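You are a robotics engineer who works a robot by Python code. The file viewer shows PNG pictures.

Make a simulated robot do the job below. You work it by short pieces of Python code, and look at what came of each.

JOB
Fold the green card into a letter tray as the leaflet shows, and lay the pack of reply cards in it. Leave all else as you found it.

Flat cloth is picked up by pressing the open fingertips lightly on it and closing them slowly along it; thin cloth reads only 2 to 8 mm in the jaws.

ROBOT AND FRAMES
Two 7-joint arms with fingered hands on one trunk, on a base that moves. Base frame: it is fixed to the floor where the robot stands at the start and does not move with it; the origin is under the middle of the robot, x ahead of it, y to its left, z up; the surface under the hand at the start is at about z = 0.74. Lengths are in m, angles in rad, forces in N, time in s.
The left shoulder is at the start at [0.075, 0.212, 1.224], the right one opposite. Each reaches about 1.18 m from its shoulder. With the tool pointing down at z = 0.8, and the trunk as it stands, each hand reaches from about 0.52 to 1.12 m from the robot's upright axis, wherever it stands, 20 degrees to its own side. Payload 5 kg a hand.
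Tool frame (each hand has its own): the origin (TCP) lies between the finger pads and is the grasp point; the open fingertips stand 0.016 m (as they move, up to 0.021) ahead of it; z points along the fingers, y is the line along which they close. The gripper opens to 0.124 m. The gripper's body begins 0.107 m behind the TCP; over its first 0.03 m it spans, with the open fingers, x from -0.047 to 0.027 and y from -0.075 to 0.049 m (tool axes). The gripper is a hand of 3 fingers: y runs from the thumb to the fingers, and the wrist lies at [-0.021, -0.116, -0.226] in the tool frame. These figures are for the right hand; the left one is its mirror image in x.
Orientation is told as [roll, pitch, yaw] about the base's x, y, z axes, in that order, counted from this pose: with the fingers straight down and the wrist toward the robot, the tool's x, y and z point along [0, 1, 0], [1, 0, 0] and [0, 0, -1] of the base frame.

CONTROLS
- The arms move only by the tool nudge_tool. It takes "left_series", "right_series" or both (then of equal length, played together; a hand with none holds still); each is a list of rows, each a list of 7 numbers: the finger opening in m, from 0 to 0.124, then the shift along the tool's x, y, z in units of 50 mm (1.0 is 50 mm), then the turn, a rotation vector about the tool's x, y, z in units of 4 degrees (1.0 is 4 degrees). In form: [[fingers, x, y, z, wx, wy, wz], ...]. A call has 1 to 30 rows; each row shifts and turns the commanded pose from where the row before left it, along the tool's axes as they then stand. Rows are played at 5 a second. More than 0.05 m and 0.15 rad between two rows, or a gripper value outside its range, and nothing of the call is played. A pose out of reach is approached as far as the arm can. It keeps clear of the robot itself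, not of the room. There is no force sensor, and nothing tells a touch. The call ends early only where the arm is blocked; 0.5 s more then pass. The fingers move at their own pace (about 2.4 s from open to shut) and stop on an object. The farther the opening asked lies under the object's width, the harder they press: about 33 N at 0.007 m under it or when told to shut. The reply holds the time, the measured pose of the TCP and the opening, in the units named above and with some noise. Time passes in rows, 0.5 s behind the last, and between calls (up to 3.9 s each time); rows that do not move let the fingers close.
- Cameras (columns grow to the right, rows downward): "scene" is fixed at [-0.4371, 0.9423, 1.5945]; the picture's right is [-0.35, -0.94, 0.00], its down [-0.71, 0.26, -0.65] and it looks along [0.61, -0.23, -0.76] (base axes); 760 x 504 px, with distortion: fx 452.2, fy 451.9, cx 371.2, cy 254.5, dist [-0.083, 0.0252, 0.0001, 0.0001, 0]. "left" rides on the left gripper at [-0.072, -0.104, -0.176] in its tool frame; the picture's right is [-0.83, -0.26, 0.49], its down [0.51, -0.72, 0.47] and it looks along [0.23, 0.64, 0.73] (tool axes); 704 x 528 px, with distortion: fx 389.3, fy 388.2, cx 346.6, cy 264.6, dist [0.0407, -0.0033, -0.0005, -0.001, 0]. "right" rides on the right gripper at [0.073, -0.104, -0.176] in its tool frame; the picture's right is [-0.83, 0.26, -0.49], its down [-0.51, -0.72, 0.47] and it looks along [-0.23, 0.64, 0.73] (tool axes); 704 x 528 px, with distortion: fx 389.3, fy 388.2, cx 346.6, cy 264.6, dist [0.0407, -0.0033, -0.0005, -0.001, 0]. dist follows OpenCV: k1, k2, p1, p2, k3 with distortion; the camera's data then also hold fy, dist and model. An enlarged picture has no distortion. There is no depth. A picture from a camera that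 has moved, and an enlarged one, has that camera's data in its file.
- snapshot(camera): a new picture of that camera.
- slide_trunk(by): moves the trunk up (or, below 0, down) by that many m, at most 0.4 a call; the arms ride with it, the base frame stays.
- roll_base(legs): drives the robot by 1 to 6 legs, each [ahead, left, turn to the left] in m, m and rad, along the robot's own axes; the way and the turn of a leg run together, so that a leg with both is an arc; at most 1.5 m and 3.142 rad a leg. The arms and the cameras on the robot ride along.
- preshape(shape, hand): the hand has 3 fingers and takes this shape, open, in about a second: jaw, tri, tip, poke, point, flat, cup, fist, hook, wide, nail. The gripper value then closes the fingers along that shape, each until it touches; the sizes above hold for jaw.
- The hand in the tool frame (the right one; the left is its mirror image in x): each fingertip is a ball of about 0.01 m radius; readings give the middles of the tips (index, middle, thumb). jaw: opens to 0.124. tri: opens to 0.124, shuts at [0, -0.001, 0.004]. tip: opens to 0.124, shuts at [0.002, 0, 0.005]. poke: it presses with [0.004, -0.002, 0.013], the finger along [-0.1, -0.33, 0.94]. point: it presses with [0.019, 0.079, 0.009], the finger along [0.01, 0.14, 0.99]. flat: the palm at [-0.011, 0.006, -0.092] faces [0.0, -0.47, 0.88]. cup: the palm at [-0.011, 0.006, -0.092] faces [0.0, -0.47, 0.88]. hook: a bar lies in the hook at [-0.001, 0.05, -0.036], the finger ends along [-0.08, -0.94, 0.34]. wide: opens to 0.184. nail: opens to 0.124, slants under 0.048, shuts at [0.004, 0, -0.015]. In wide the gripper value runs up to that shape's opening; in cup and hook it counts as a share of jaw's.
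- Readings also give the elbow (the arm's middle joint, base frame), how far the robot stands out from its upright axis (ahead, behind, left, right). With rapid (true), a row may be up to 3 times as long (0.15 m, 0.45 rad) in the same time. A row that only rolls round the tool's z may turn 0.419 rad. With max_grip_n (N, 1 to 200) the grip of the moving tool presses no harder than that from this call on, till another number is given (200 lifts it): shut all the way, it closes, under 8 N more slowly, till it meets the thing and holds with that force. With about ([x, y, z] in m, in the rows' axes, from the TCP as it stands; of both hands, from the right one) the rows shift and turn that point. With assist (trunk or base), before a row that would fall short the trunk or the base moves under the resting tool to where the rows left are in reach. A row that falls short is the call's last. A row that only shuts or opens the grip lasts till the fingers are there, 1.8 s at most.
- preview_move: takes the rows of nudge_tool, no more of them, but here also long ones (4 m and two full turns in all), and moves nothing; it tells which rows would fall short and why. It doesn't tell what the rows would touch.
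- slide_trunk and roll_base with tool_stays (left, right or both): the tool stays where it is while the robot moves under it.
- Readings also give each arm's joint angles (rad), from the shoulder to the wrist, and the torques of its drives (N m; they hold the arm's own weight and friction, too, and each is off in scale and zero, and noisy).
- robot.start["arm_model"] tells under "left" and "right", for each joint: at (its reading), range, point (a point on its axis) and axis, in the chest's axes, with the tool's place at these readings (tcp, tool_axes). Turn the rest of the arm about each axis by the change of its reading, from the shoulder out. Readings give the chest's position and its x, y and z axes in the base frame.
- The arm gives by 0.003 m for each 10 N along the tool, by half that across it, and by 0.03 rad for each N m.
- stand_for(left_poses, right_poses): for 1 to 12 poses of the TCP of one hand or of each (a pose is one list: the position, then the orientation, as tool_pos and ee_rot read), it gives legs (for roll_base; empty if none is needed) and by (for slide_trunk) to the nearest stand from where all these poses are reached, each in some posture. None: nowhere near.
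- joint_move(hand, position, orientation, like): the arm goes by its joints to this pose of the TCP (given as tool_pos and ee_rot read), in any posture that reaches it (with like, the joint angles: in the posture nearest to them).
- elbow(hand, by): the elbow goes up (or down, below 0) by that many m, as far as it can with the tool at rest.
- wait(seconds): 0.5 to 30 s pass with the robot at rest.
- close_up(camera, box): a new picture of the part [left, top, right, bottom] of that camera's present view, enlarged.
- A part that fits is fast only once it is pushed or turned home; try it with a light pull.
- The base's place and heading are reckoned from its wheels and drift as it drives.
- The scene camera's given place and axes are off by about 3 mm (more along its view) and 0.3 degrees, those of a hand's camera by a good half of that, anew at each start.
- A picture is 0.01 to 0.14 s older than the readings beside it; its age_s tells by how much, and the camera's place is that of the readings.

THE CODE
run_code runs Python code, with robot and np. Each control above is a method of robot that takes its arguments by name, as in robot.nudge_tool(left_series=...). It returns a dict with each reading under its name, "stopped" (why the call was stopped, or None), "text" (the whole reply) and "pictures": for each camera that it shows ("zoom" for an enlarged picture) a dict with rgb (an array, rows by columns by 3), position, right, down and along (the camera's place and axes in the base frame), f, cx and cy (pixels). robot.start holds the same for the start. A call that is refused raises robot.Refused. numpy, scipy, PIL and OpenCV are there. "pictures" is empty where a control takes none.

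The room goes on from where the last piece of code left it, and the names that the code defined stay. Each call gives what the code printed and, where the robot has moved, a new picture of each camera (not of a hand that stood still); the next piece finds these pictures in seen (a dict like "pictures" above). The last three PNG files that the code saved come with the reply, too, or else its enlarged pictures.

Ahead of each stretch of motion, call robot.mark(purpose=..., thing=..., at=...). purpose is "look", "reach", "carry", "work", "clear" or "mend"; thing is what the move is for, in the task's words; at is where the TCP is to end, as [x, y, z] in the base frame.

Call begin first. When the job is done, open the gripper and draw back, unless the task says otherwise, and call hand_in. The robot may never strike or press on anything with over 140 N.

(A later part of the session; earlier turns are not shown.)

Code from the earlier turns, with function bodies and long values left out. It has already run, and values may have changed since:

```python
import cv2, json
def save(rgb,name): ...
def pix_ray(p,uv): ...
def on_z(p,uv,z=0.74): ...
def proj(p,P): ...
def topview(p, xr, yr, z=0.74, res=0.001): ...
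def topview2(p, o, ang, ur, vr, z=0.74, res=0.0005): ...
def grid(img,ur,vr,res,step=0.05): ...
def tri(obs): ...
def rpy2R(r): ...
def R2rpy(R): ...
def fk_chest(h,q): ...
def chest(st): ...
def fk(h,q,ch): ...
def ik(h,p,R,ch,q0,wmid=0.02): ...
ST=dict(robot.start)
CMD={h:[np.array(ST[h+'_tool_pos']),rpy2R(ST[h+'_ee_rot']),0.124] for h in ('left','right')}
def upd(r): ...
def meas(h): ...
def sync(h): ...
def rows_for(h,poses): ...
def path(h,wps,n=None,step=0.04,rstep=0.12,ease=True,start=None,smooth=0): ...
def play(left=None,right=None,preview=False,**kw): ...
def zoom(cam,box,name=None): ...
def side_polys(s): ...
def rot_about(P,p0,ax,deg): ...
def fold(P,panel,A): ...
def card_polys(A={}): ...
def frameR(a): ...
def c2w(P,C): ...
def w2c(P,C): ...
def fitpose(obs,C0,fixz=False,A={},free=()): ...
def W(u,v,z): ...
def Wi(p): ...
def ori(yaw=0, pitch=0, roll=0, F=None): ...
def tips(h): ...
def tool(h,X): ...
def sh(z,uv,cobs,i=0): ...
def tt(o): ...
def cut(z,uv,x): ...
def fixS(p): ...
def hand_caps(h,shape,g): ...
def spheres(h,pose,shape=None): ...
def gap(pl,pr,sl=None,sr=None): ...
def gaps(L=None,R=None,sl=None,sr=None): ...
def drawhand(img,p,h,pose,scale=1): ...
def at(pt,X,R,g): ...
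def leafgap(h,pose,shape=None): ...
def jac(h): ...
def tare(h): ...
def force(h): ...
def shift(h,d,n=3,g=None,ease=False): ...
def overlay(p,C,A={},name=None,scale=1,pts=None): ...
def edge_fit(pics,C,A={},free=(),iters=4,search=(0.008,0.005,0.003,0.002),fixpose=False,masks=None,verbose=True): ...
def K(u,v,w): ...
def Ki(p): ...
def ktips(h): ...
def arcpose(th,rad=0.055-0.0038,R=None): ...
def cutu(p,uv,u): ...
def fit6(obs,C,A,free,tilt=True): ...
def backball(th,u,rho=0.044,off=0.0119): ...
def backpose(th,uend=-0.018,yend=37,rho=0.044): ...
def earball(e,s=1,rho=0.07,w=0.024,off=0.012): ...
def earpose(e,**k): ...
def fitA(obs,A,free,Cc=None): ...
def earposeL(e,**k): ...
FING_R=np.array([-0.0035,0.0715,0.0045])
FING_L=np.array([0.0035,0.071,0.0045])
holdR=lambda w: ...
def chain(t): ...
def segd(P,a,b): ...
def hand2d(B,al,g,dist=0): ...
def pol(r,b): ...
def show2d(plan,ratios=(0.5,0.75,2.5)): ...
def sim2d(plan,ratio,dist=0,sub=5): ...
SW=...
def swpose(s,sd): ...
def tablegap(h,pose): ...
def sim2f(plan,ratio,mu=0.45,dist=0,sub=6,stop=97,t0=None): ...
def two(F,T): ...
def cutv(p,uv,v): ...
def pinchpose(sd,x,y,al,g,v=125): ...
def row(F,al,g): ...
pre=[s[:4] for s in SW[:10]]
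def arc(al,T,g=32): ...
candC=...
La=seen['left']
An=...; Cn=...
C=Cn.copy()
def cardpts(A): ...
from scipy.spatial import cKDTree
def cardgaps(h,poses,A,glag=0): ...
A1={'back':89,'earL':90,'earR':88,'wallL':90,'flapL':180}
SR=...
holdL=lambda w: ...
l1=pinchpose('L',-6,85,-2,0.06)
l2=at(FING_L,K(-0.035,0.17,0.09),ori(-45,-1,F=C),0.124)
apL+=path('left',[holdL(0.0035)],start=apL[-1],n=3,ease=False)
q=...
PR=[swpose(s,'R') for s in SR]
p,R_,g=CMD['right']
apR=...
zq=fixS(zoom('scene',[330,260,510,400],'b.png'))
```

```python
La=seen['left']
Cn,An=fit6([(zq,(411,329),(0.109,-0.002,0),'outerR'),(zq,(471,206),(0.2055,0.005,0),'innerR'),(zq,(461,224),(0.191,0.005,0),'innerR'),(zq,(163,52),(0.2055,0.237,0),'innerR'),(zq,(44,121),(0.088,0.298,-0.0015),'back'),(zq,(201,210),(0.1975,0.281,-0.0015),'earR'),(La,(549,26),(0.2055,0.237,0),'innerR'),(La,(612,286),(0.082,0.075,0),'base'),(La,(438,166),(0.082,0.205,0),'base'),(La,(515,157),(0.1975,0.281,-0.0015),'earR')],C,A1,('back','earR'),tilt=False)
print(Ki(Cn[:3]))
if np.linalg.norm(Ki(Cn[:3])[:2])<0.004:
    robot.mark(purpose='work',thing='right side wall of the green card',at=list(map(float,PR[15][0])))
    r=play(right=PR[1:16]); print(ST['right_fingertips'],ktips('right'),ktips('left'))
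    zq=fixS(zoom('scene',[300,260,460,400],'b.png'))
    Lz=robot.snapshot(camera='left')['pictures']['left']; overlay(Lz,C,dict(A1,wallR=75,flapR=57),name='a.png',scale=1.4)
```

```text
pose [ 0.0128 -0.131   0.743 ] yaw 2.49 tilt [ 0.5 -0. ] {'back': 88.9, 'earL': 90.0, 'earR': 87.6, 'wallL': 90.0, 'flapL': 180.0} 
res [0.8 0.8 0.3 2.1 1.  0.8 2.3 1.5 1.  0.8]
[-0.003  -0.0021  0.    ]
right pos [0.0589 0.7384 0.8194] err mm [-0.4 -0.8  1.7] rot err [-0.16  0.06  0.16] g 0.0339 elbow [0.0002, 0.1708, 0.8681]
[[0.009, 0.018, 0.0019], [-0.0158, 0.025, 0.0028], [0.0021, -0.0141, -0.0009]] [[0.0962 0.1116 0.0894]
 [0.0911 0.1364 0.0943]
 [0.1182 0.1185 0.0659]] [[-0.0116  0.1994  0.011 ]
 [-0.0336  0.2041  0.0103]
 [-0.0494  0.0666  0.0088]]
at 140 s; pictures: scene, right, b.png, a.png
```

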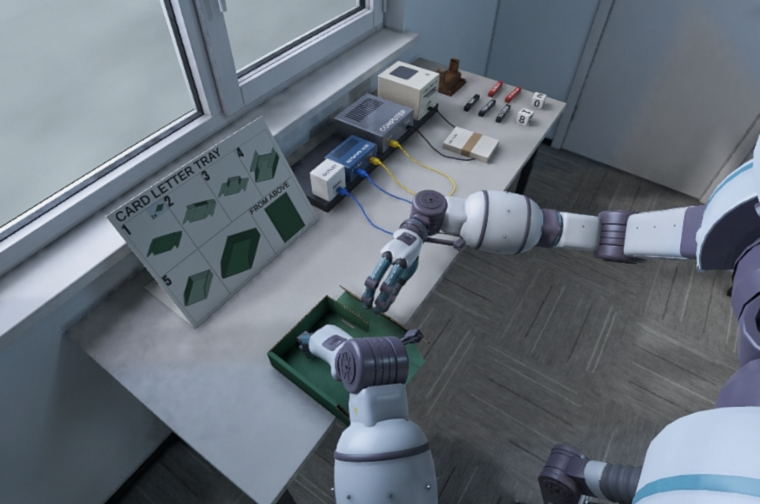

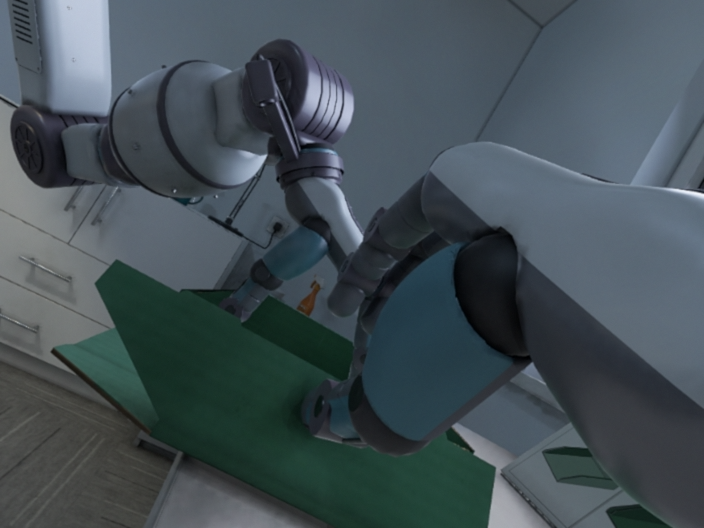

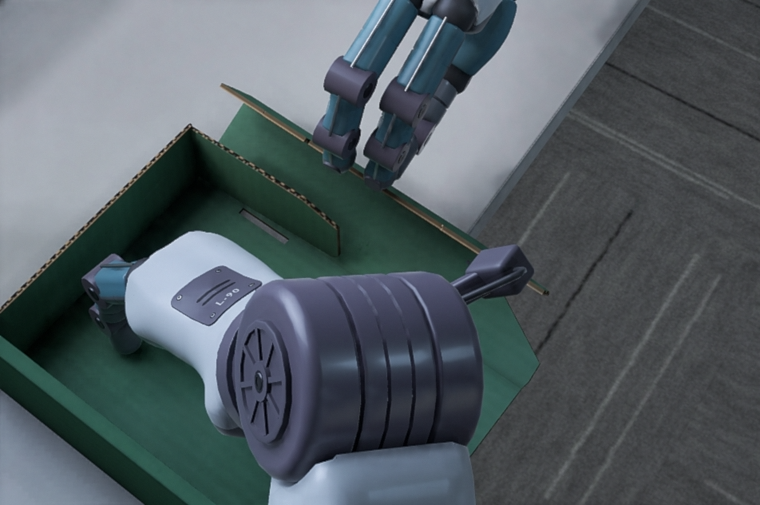

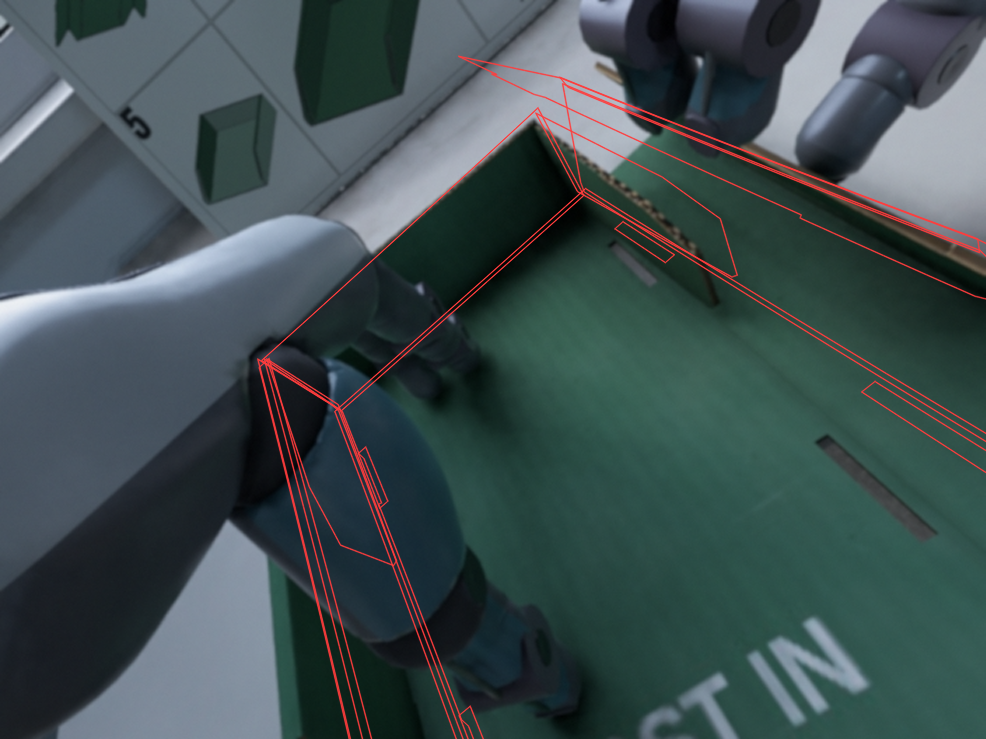

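```python
Ra=seen['right']; Sa=fixS(seen['scene'])
o=[(zq,(190,125),(0.088,0.298,-0.0015),'back'),(zq,(338,225),(0.1975,0.281,-0.0015),'earR'),(zq,(240,207),(0.087,0.205,0),'base'),(zq,(286,245),(0.082,0.168,0),'base'),(zq,(222,86),(0.2055,0.237,-0.0015),'innerR'),(zq,(547,292),(0.2055,0.005,-0.0015),'innerR'),(zq,(538,362),(0.109,-0.002,0),'outerR'),(zq,(219,141),(0.1465,0.245,0),'outerR'),
(Lz,(815/1.4,442/1.4),(0.082,0.075,0),'base'),(Lz,(938/1.4,534/1.4),(0.087,0.038,0),'base'),(Lz,(608/1.4,245/1.4),(0.082,0.205,0),'base'),(Lz,(532/1.4,121/1.4),(0.088,0.298,-0.0015),'back'),(Lz,(597/1.4,66/1.4),(0.2055,0.237,-0.0015),'innerR'),(Sa,(267,352),(-0.088,0.298,-0.003),'back'),(Ra,(116,260),(0.2055,0.005,-0.003),'innerR'),(Ra,(495,468),(0.2055,0.237,-0.003),'innerR')]
Cg=C.copy(); Cg[:3]=K(-0.025,0,0); Cg[3]-=np.radians(7)
Cn,An=fit6(o,Cg,dict(A1,wallR=40,flapR=65),('back','earR','wallR','flapR'),tilt=False)
Cold=C.copy(); C=Cn.copy(); print(ktips('right'),ktips('left'),ST['right_fingertips'],ST['left_fingertips'])
overlay(Lz,C,An,name='a.png',scale=1.4); overlay(zq,C,An,name='b.png',scale=1.4); overlay(Ra,C,An,name='c.png',scale=1.4)
```

```text
pose [-0.0116 -0.1238  0.743 ] yaw -2.84 tilt [-7.9 12.9] {'back': 89.1, 'earL': 90.0, 'earR': 86.3, 'wallL': 90.0, 'flapL': 180.0, 'wallR': 6.3, 'flapR': 113.3} 
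res [ 1.6  0.1  0.8  2.6  8.   3.2  2.1 29.   2.3  2.7  3.1  2.5  2.5  1.6  3.2  1.5]
[[0.1133 0.1161 0.0894]
 [0.106  0.1404 0.0943]
 [0.1346 0.125  0.0659]] [[-0.002   0.194   0.011 ]
 [-0.0243  0.1967  0.0103]
 [-0.0277  0.0583  0.0088]] [[0.009, 0.018, 0.0019], [-0.0158, 0.025, 0.0028], [0.0021, -0.0141, -0.0009]] [[-0.0078, 0.0711, 0.0041], [0.0147, 0.0708, 0.0049], [-0.0003, -0.0668, 0.0034]]
at 140 s; pictures: a.png, b.png, c.png
```

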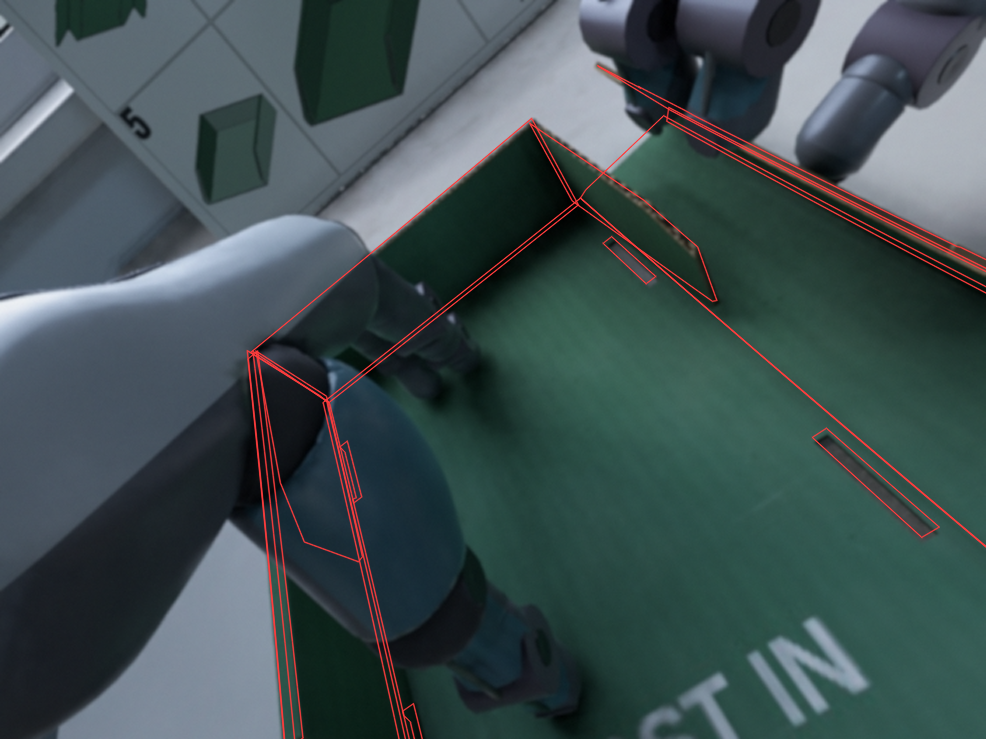

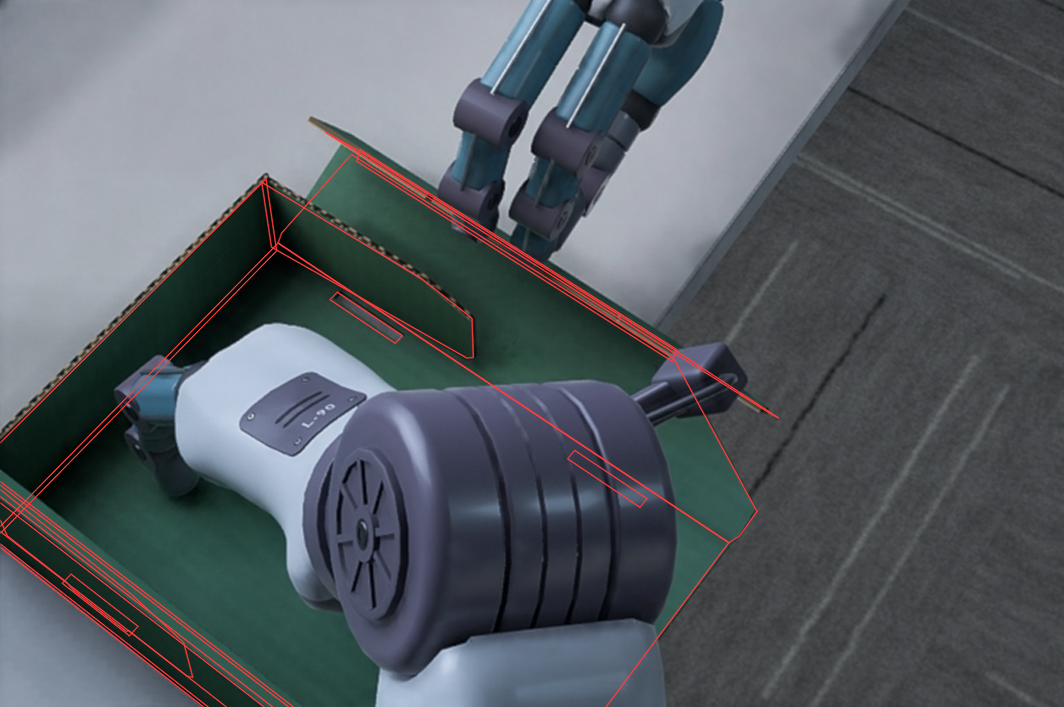

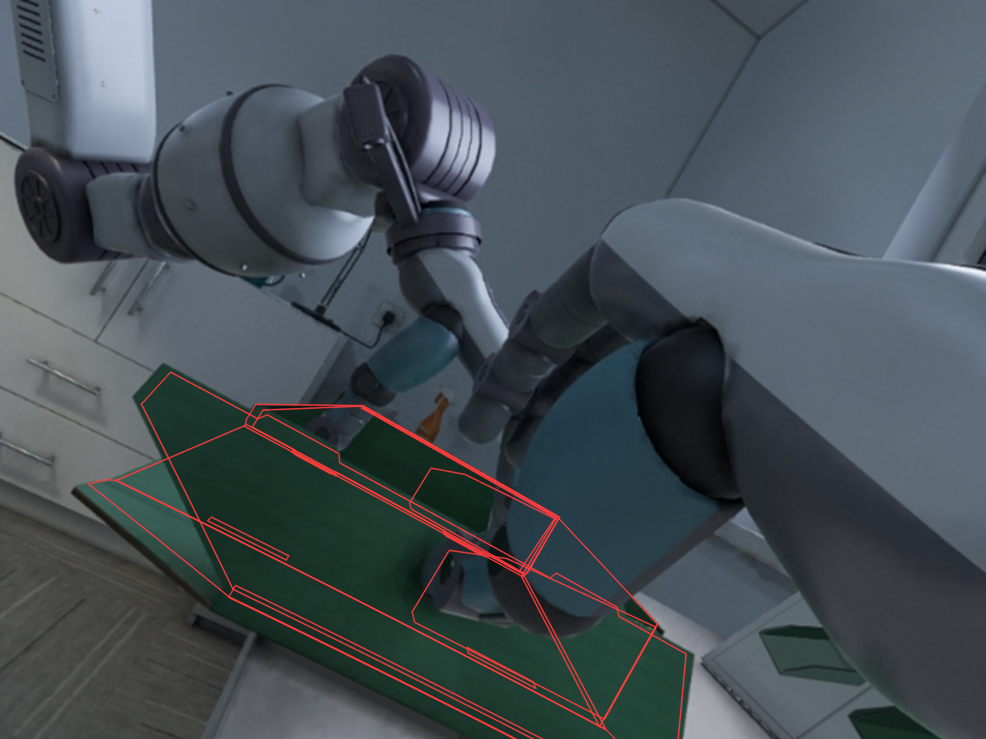

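```python
Cn,An=fit6([o_ for o_ in o if o_[3] in('base','back','earR')]+[(zq,(538,362),(0.109,-0.002,0),'outerR')],C,dict(A1,wallR=8),('back','earR'),tilt=False); C=Cn.copy()
def xy(X): k=Ki(X); return np.array([(k[0]-0.091)*1000,(k[2]+0.0015)*1000,k[1]*1000]).round(1)
for nm,oo in (('flap rear',[(zq,(222,86)),(Lz,(597/1.4,66/1.4)),(Ra,(495,468))]),('flap front',[(zq,(547,292)),(Ra,(116,260))]),('wall tip',[(zq,(538,362)),(Ra,(53,349))])):
    X,e=tri(oo); print(nm,xy(X),e)
print('hinge1 rear',xy(K(*cutv(zq,(244,104),0.245))),'notch',xy(K(*cutv(Ra,(153,428),0.065))))
p,R_=meas('right'); print([xy(t) for t in p+np.array(ST['right_fingertips'])@R_.T]); print(ktips('left'))
print('table edge in card',Ki(W(0.15,-0.0434,0.74)),Ki(W(-0.09,-0.0475,0.74)))
```

```text
pose [-0.0131 -0.1241  0.743 ] yaw -3.42 tilt [1. 0.] {'back': 88.2, 'earL': 90.0, 'earR': 86.7, 'wallL': 90.0, 'flapL': 180.0, 'wallR': 8.0} 
res [0.5 0.2 1.9 1.6 1.  0.7 1.9 2.8 0.8 3.9]
flap rear [ 30.1  56.7 243.9] [0.0033, 0.003, 0.0018]
flap front [32.9 58.4  6.5] [0.0029, 0.0029]
wall tip [21.7  1.2 -0.2] [0.0023, 0.0023]
hinge1 rear [ 46.4  23.5 245. ] notch [75.  14.9 65. ]
[array([ 22.6,  90.9, 117.7]), array([ 15.1,  95.8, 141.8]), array([ 43.8,  67.4, 126.7])]
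[[-0.0025  0.1943  0.011 ]
 [-0.0248  0.1968  0.0103]
 [-0.0268  0.0584  0.0088]]
table edge in card [ 0.158   0.0903 -0.003 ] [-0.0814  0.0719 -0.003 ]
at 140 s; pictures: none, as the robot has not moved
```

```python
def thumbpose(T,al,g,v,yaw=90):
    return at(np.array([0,-(g/2000+0.0105),0.0035]),K(0.091+T[0]/1000,v/1000,-0.0015+T[1]/1000),ori(yaw,al,F=C),g/1000)
print(xy(CMD['right'][0]+CMD['right'][1]@np.array([0,-0.0285,0.0035])))
pr=[thumbpose(*a) for a in [((54,57),49,36,124,94.5),((60,55),43,39,122,93.5),((66,52),36,42,120,92.5),((72,50),29,44,119,91.5),((78,48),22,45,118,90.5),((83,46),15,45,117,90),((87,45),8,45,116,90),((89,44),2,45,116,90),((90,44),0,45,116,90)]]
lift=[pinchpose('R',55.5*np.cos(np.radians(t))+1-0.08*t,55.5*np.sin(np.radians(t))+40,-0.05*t,0.003,116) for t in range(5,91,12)]
print(gaps(None,pr),gaps(None,lift))
robot.mark(purpose='mend',thing='right inner flap of the green card',at=list(map(float,pr[-1][0])))
r=play(right=pr); p,R_=meas('right'); print([xy(t) for t in p+np.array(ST['right_fingertips'])@R_.T])
zq=fixS(zoom('scene',[300,260,460,400],'b.png')); Lz=robot.snapshot(camera='left')['pictures']['left']; save(Lz['rgb'],'a.png')
```

```text
[ 48.4  51.6 130.1]
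[0.081 0.081 0.082 0.084 0.086 0.082 0.078 0.075 0.075] [0.08  0.078 0.072 0.067 0.059 0.05  0.039 0.027]
right pos [0.0596 0.7127 0.7871] err mm [-0.9 -0.1 -1.9] rot err [-0.06  0.1  -0.1 ] g 0.0453 elbow [0.0978, 0.1875, 0.967]
[array([ 24.6,  40. , 105. ]), array([ 23.9,  41.1, 131.3]), array([ 89. ,  42.8, 114.2])]
at 143 s; pictures: scene, right, b.png, a.png
```

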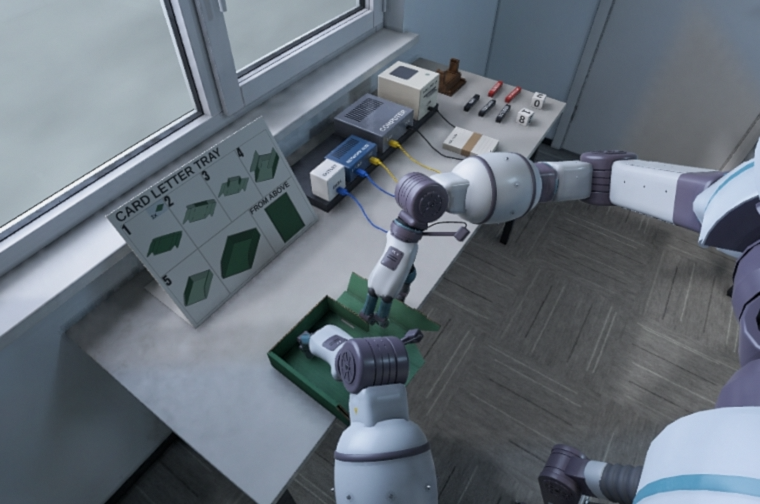

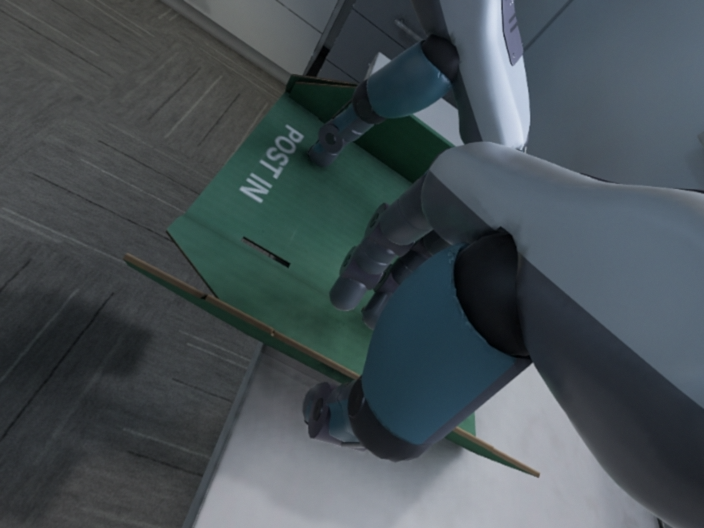

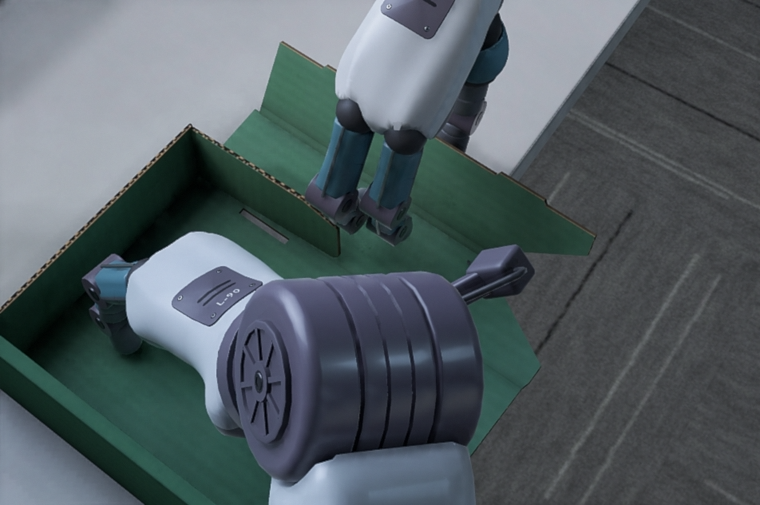

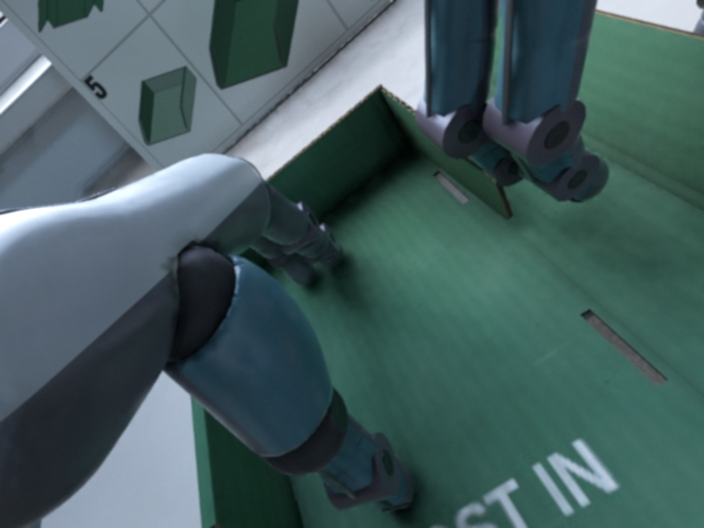

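```python
Ra=seen['right']
for nm,oo in (('flap rear',[(zq,(281,41)),(Ra,(539,475))]),('flap front',[(zq,(596,236)),(Ra,(125,256))]),('wall tip',[(zq,(541,365)),(Ra,(167,231))])):
    X,e=tri(oo); print(nm,xy(X),e)
print('hinge1 rear',xy(K(*cutv(zq,(256,109),0.245))),'hinge2 rear',xy(K(*cutv(zq,(262,105),0.241))))
```

```text
flap rear [ 77.8  62.3 238.8] [0.0005, 0.0005]
flap front [78.2 61.8  5.1] [0.0012, 0.0012]
wall tip [20.2  2.4 -1.6] [0.0009, 0.0009]
hinge1 rear [ 57.2   6.4 245. ] hinge2 rear [ 58.8  12.4 241. ]
at 143 s; pictures: none, as the robot has not moved
```

```python
def Tw(t,along=44,off=12.5): t=np.radians(t); return (along*np.cos(t)+off*np.sin(t),along*np.sin(t)-off*np.cos(t))
A2=dict(A1,earR=87,wallR=5,flapR=65)
key=[thumbpose((96,40),10,62,104),thumbpose((102,22),28,95,80),thumbpose((96,-2),44,120,72),thumbpose((80,-16),54,124,72),thumbpose((68,-17),56,124,72)]
apR=path('right',key,rstep=0.11)
LW=[((56,-16),56,124,72),((47,-12),56,124,72),(Tw(12,45),56,124,72),(Tw(22),56,122,72),(Tw(32),56,116,74),(Tw(42),56,109,84),(Tw(52),55,101,99),(Tw(62),55,92,112),(Tw(71),54,82,121),(Tw(79),53,72,125),(Tw(85,43),51,63,125),(Tw(87,42.5),47,55,125)]
LWa=[7,9,13,22,32,42,52,62,71,79,85,87]
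pw=[thumbpose(*a) for a in LW]
holdL=lambda w: at(FING_L,K(-0.026,0.198,w),ori(-11,-0.2,F=C),0.124)
p,R_,g=CMD['left']
apL=path('left',[(p+[0,0,0.015],R_,g),holdL(0.019),holdL(0.014)],n=6,ease=False); apL+=path('left',[holdL(0.002)],start=apL[-1],n=4,ease=False)
print(len(apR),cardgaps('right',apR,A2),[tablegap('right',p) for p in apR+pw]); print(gaps(apL,apR),gaps([holdL(0.01)],pw))
for p,t in zip(pw,LWa):
    tr=cKDTree(c2w(cardpts(dict(A2,wallR=t)),C)); s=spheres('right',p,'jaw'); d=tr.query(s[:,:3])[0]-s[:,3]-0.0015
    tl=(s[:,:3]-p[0])@p[1]; m=tl[:,1]>0; print(t,(d[m].min()*1000).round(),(d[~m].min()*1000).round(),end=' | ')
print(play(apL,apR+pw,preview=True))
```

```text
12 [ 3  7 12 16 19 22 24 24 24 20 18 13] [0.034, 0.032, 0.028, 0.024, 0.019, 0.015, 0.011, 0.008, 0.009, 0.009, 0.007, 0.006, 0.005, 0.005, 0.006, 0.007, 0.009, 0.011, 0.017, 0.023, 0.028, 0.031, 0.032, 0.032]
[0.076 0.08  0.087 0.096 0.103 0.103 0.098 0.094 0.091 0.089 0.088 0.081] [0.07  0.061 0.059 0.058 0.06  0.06  0.058 0.053 0.048 0.046 0.045 0.047]
7 39.0 9.0 | 9 38.0 3.0 | 13 43.0 -2.0 | 22 45.0 -1.0 | 32 49.0 0.0 | 42 44.0 0.0 | 52 39.0 -0.0 | 62 27.0 -0.0 | 71 17.0 0.0 | 79 11.0 -0.0 | 85 8.0 -0.0 | 87 2.0 -0.0 | every row is in reach
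left fingertips at the last pose, as now bent (base frame): [[0.045, 0.894, 0.744], [0.038, 0.916, 0.743], [-0.088, 0.853, 0.746]]
right fingertips at the last pose, as now bent (base frame): [[0.013, 0.791, 0.834], [0.034, 0.803, 0.834], [0.044, 0.755, 0.787]]
at 145 s; pictures: scene
```

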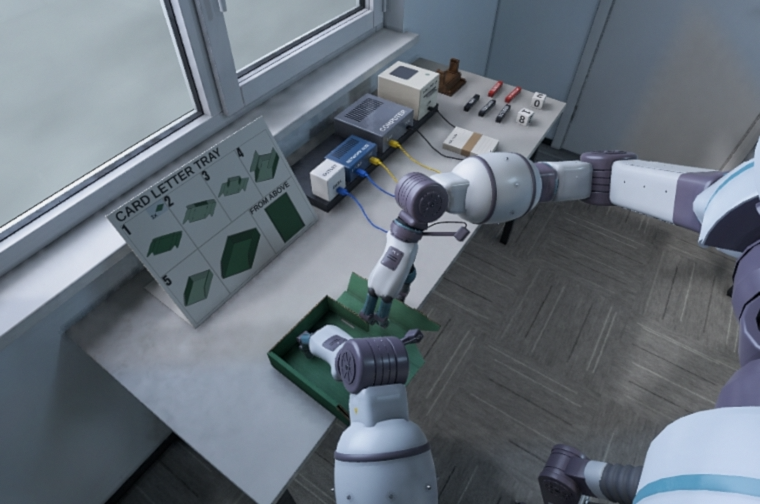

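```python
robot.mark(purpose='mend',thing='right side wall of the green card',at=list(map(float,apR[-1][0])))
r=play(apL,apR); p,R_=meas('right'); print([xy(t) for t in p+np.array(ST['right_fingertips'])@R_.T],ST['right_fingertips'],ST['left_fingertips'],ktips('left'))
zq=fixS(zoom('scene',[300,260,460,400],'b.png'))
overlay(robot.snapshot(camera='left')['pictures']['left'],C,A2,name='a.png',scale=1.4)
```

```text
left pos [-0.024   0.8777  0.7564] err mm [0.5 1.2 6.7] rot err [ 0.6  -1.64  0.01] g 0.1232 elbow [-0.5562, 0.9305, 0.8276]
right pos [0.0079 0.7123 0.7853] err mm [-1.1 -0.6 -1.3] rot err [ 0.1   0.13 -0.  ] g 0.114 elbow [-0.0602, 0.1223, 0.8526]
[array([-11.6,  97.8,  61.2]), array([-11.3,  96.4,  87.1]), array([ 65.6, -14.8,  70.6])] [[0.0096, 0.0682, 0.0047], [-0.0163, 0.0669, 0.0052], [0.0001, -0.0683, 0.0033]] [[-0.0078, 0.0711, 0.0041], [0.0142, 0.0702, 0.0055], [-0.0004, -0.0723, 0.002]] [[-0.0157  0.1971  0.0112]
 [-0.0374  0.2004  0.0098]
 [-0.0503  0.0577  0.0094]]
at 148 s; pictures: scene, right, left, b.png, a.png
```

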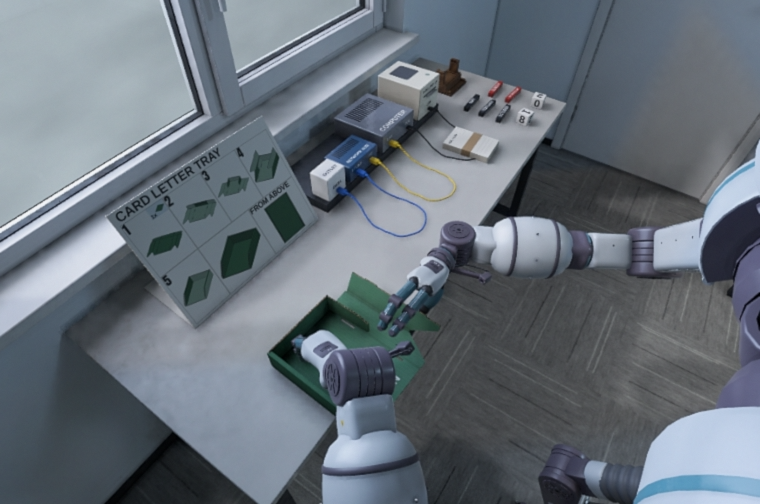

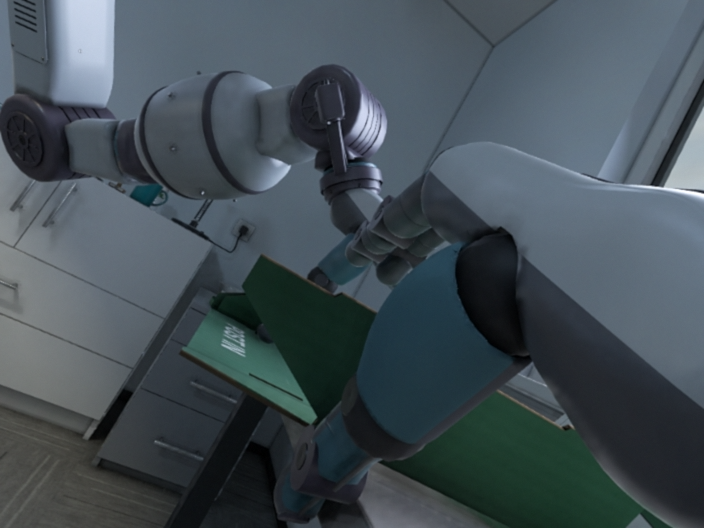

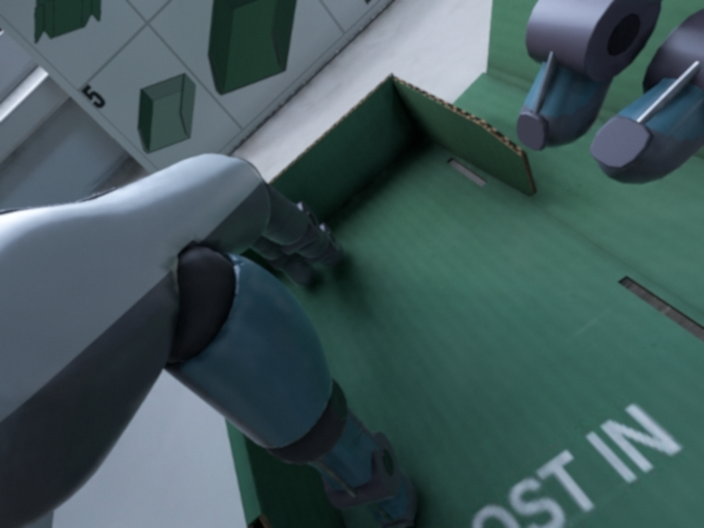

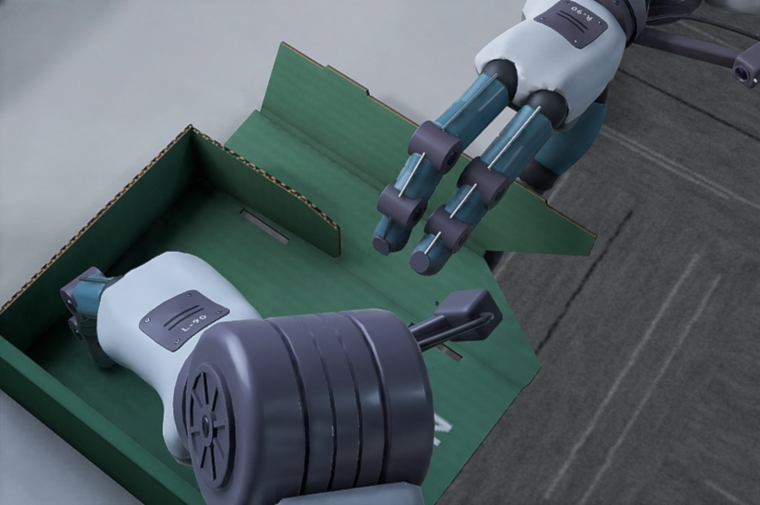

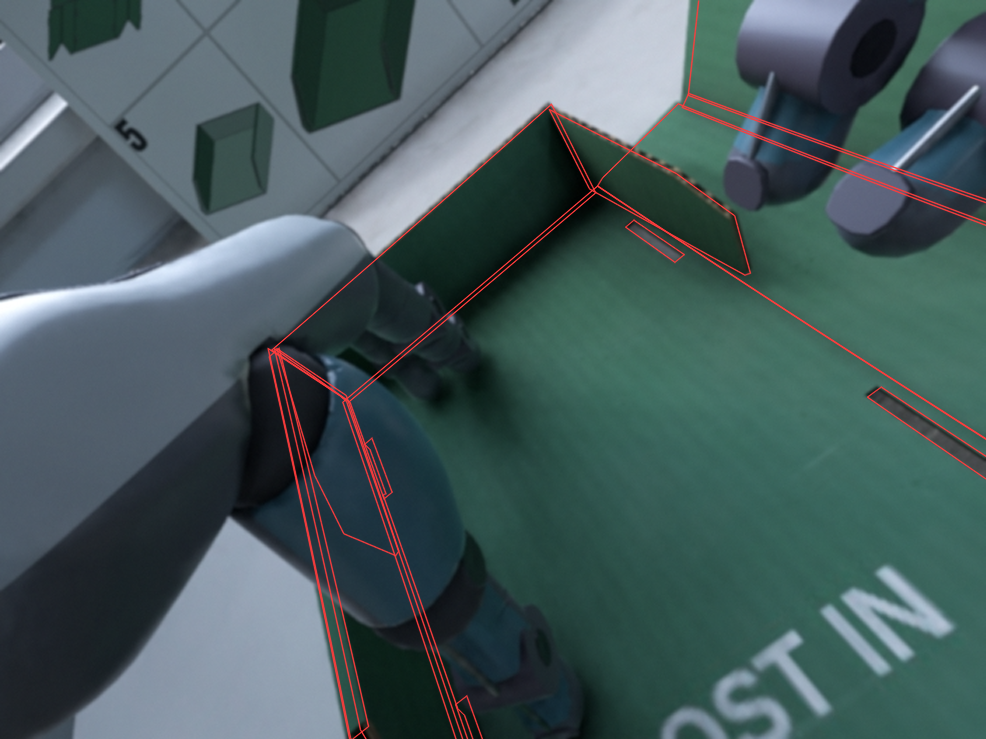

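```python
import inspect
print(len(pw))
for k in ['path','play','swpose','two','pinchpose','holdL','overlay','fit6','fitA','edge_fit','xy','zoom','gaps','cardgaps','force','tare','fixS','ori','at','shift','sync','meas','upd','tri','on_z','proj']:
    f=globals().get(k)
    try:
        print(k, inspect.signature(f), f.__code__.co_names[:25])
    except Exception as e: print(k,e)
print(C); print(A1); print(A2)
print(LW)
s=robot.snapshot(camera='scene'); save(s['pictures']['scene']['rgb'],'s.png') if False else None
from PIL import Image
Image.fromarray(s['pictures']['scene']['rgb']).save('s.png')
r=robot.snapshot(camera='right'); Image.fromarray(r['pictures']['right']['rgb']).save('r.png')
l=robot.snapshot(camera='left'); Image.fromarray(l['pictures']['left']['rgb']).save('l.png')
```

```text
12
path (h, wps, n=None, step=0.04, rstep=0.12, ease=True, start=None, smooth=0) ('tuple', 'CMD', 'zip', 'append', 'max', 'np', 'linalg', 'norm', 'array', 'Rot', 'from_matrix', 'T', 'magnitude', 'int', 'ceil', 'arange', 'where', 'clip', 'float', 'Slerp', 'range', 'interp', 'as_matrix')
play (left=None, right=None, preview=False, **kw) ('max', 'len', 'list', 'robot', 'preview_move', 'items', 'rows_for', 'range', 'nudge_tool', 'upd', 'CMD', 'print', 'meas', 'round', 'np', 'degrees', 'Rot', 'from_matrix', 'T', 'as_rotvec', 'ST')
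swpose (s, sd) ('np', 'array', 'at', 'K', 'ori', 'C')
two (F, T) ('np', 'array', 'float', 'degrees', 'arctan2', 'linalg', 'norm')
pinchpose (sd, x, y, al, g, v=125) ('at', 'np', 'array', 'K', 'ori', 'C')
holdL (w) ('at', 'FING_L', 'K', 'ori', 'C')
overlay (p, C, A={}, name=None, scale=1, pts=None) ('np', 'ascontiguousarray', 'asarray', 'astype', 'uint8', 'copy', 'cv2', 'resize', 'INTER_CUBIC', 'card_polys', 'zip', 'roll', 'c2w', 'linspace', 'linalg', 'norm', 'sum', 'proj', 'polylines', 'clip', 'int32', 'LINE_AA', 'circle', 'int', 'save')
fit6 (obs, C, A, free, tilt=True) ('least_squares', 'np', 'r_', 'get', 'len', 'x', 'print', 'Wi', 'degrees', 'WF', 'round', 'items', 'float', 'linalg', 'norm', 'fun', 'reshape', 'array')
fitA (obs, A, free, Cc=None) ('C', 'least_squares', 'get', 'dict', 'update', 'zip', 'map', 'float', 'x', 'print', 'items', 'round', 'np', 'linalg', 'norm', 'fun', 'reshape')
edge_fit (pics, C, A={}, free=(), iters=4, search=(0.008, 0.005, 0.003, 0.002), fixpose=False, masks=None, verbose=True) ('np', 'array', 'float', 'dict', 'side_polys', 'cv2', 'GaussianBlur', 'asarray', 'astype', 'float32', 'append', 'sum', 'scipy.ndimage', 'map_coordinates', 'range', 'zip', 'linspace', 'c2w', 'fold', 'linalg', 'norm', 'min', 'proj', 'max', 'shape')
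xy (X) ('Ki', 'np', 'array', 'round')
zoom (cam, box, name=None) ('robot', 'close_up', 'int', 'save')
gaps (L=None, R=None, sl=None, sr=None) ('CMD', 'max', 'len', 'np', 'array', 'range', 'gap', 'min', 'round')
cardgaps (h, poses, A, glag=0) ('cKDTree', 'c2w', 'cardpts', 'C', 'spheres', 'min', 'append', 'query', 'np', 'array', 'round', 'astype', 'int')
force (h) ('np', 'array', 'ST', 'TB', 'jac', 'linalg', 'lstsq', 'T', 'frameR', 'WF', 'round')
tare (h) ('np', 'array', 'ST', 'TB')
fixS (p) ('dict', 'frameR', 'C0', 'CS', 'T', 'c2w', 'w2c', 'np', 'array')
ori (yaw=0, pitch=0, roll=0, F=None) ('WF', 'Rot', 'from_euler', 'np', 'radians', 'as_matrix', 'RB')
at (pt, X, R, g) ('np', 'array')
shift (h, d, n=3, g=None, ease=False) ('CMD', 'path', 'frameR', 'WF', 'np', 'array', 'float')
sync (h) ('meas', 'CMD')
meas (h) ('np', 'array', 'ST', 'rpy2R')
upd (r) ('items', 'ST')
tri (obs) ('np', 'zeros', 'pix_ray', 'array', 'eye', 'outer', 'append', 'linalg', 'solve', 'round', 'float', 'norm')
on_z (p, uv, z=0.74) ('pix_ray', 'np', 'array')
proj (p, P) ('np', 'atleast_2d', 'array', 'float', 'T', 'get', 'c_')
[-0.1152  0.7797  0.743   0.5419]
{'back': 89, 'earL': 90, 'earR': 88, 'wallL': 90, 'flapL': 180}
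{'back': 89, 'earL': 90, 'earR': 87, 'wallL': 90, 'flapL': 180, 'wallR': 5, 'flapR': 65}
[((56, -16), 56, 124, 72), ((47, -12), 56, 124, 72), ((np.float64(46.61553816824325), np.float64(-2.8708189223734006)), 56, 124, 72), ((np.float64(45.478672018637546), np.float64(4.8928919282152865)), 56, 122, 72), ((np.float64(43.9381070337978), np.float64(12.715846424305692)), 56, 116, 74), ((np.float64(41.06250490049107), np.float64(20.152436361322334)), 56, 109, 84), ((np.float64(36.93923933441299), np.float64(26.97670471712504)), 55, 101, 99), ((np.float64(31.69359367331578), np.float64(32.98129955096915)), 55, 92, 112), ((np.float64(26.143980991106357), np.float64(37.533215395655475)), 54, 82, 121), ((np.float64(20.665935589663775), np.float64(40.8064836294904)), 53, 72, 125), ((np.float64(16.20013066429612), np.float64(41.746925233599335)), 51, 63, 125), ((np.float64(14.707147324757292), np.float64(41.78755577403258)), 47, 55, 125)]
at 148 s; pictures: s.png, r.png, l.png
```

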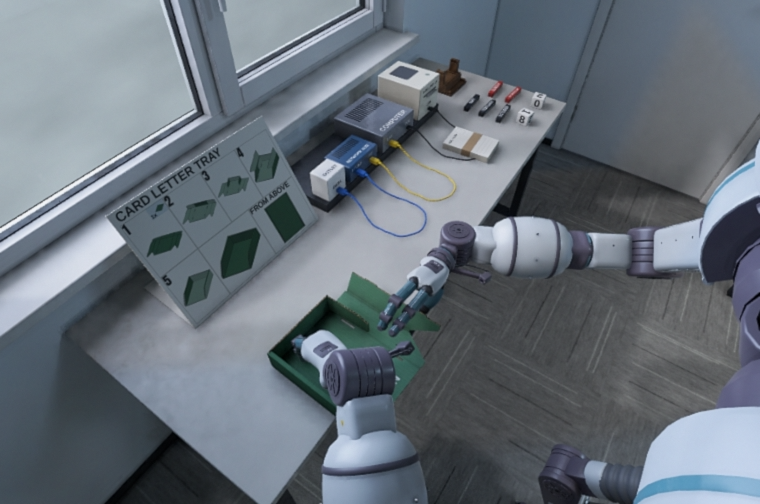

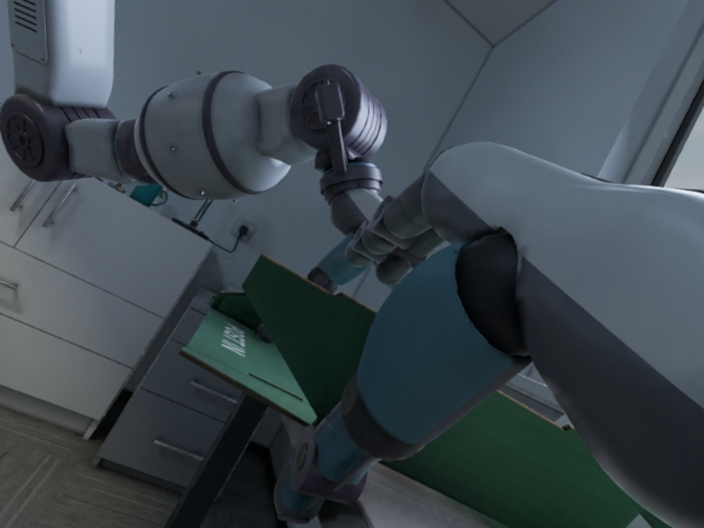

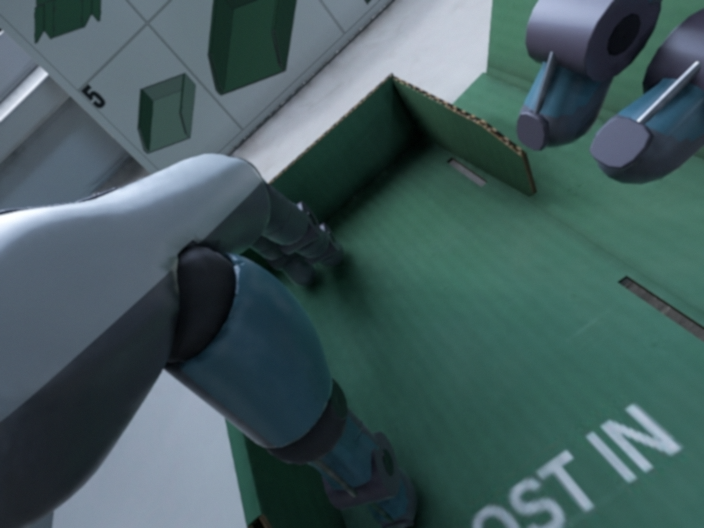

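```python
tare('right'); tare('left')
robot.mark(purpose='work', thing='right side wall of the green card', at=[float(x) for x in pw[-1][0]])
r=play(right=pw)
print(r['stopped'], force('right'), force('left'))
print(xy(meas('right')[0]))
print(ktips('right') if 'ktips' in globals() else None)
```

```text
right pos [0.0335 0.7733 0.8129] err mm [-0.8 -0.3 -0.6] rot err [-0.47  0.08  0.01] g 0.1032 elbow [0.0105, 0.1713, 0.8758]
None [-6.4  6.3  6.4] [ 4.5 -0.7 -0.1]
[ -8.8  71.4 124.1]
[[0.0429 0.1169 0.1011]
 [0.0388 0.1399 0.1085]
 [0.1147 0.1217 0.027 ]]
at 151 s; pictures: scene, right, left
```

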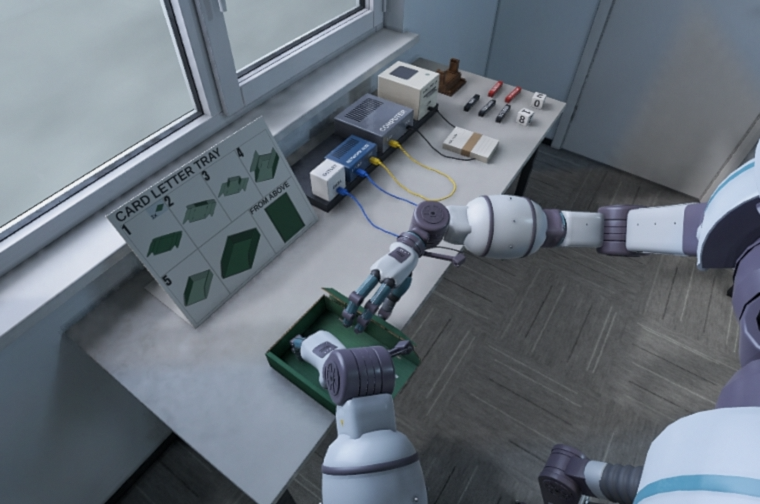

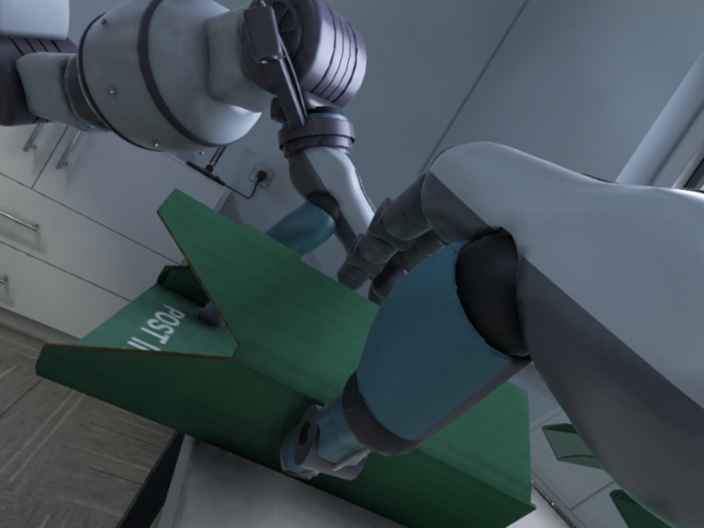

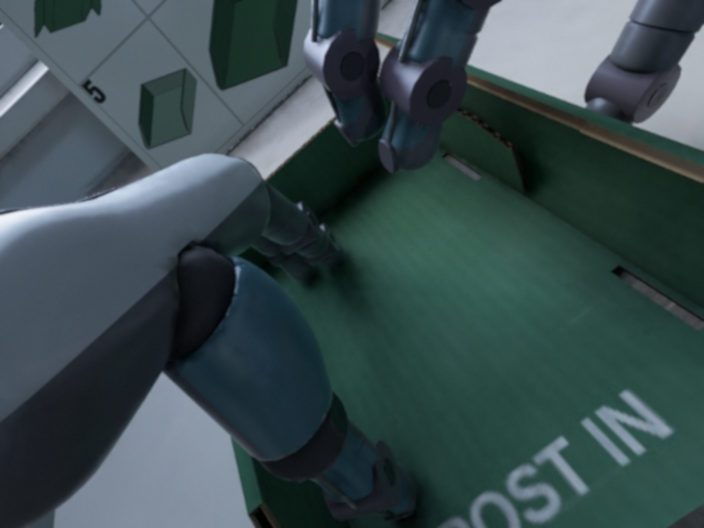

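```python
print(r['text'])
s=robot.snapshot(camera='scene'); print(s['text'][:1500]); print([k for k in s.keys()])
print(tips)
```

```text
t: 151.3
left_tool_pos: [-0.0244, 0.8784, 0.7557]
left_ee_rot: [0.003, -0.022, 0.36]
left_grip_width: 0.1137
left_shape: jaw
left_fingertips: [[-0.0078, 0.0711, 0.0041], [0.0163, 0.0749, 0.0039], [-0.0009, -0.0705, 0.0024]]
left_joint angles: [0.75, 0.548, -0.588, 2.159, 0.3, -1.417, 0.541]
left_joint torques: [12.49, 6.94, 3.69, 6.55, 1.5, -0.2, -0.31]
left_elbow: [-0.5545, 0.9282, 0.8252]
right_tool_pos: [0.0335, 0.7733, 0.8129]
right_ee_rot: [0.008, -0.814, 2.107]
right_grip_width: 0.1032
right_shape: jaw
right_fingertips: [[0.0074, 0.0496, 0.0072], [-0.0156, 0.0579, 0.005], [0.0022, -0.0535, 0.0058]]
right_joint angles: [0.841, 0.696, -0.632, 1.784, 2.128, -0.901, -1.379]
right_joint torques: [30.17, 10.36, 14.85, 17.1, 2.71, 1.16, -0.13]
right_elbow: [0.0105, 0.1713, 0.8758]
right joints allow a turn about the tool's z of: [0.698, -2.269]
trunk travel left (down, up): [-0.419, 0.144]
robot x, y, heading: [-0.4733, 0.4469, 0.614]
stands out: [0.713, 0.265, 0.536, 0.6]
chest position: [-0.4241, 0.4772, 1.2342]
chest axes: [[0.7213, 0.5059, -0.473], [-0.5741, 0.8188, 0.0002], [0.3874, 0.2714, 0.881]]
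taken
['stopped', 'text', 'taken', 'pictures']
<function tips at 0x7effafdbe2a0>
at 153 s; pictures: none, as the robot has not moved
```

```python
import dis
P={c:robot.snapshot(camera=c)['pictures'][c] for c in ['scene','left','right']}
A3=dict(A2); A3['wallR']=68
overlay(P['left'],C,A3,'ol.png',1.5)
overlay(P['right'],C,A3,'or.png',1.5)
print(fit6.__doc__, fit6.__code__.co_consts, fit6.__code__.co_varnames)
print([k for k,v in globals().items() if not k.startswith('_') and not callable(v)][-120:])
```

```text
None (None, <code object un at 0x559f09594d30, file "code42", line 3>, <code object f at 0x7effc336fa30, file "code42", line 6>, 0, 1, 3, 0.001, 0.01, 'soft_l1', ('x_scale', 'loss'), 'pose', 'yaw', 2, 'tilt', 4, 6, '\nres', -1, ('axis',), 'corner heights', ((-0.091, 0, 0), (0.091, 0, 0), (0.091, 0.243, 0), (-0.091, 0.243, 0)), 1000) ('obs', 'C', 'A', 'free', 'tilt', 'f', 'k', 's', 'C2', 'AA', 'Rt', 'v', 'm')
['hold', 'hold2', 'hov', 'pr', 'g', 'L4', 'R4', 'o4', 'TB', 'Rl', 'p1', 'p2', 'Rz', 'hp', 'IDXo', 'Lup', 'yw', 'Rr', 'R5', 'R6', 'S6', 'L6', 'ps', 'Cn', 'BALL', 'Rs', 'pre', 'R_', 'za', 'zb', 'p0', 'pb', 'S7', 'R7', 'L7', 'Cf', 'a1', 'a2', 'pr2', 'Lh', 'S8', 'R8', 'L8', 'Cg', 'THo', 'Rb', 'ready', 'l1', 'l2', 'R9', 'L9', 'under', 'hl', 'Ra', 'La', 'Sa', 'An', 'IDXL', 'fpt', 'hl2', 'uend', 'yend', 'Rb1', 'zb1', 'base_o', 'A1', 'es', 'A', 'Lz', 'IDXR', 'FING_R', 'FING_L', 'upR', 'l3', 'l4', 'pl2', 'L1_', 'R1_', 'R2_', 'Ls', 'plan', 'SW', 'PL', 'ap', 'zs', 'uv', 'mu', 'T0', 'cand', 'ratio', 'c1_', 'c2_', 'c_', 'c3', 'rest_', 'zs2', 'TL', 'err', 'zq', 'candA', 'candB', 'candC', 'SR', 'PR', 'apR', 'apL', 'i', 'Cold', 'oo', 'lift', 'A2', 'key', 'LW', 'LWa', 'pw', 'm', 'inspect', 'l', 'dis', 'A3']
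at 156 s; pictures: ol.png, or.png
```

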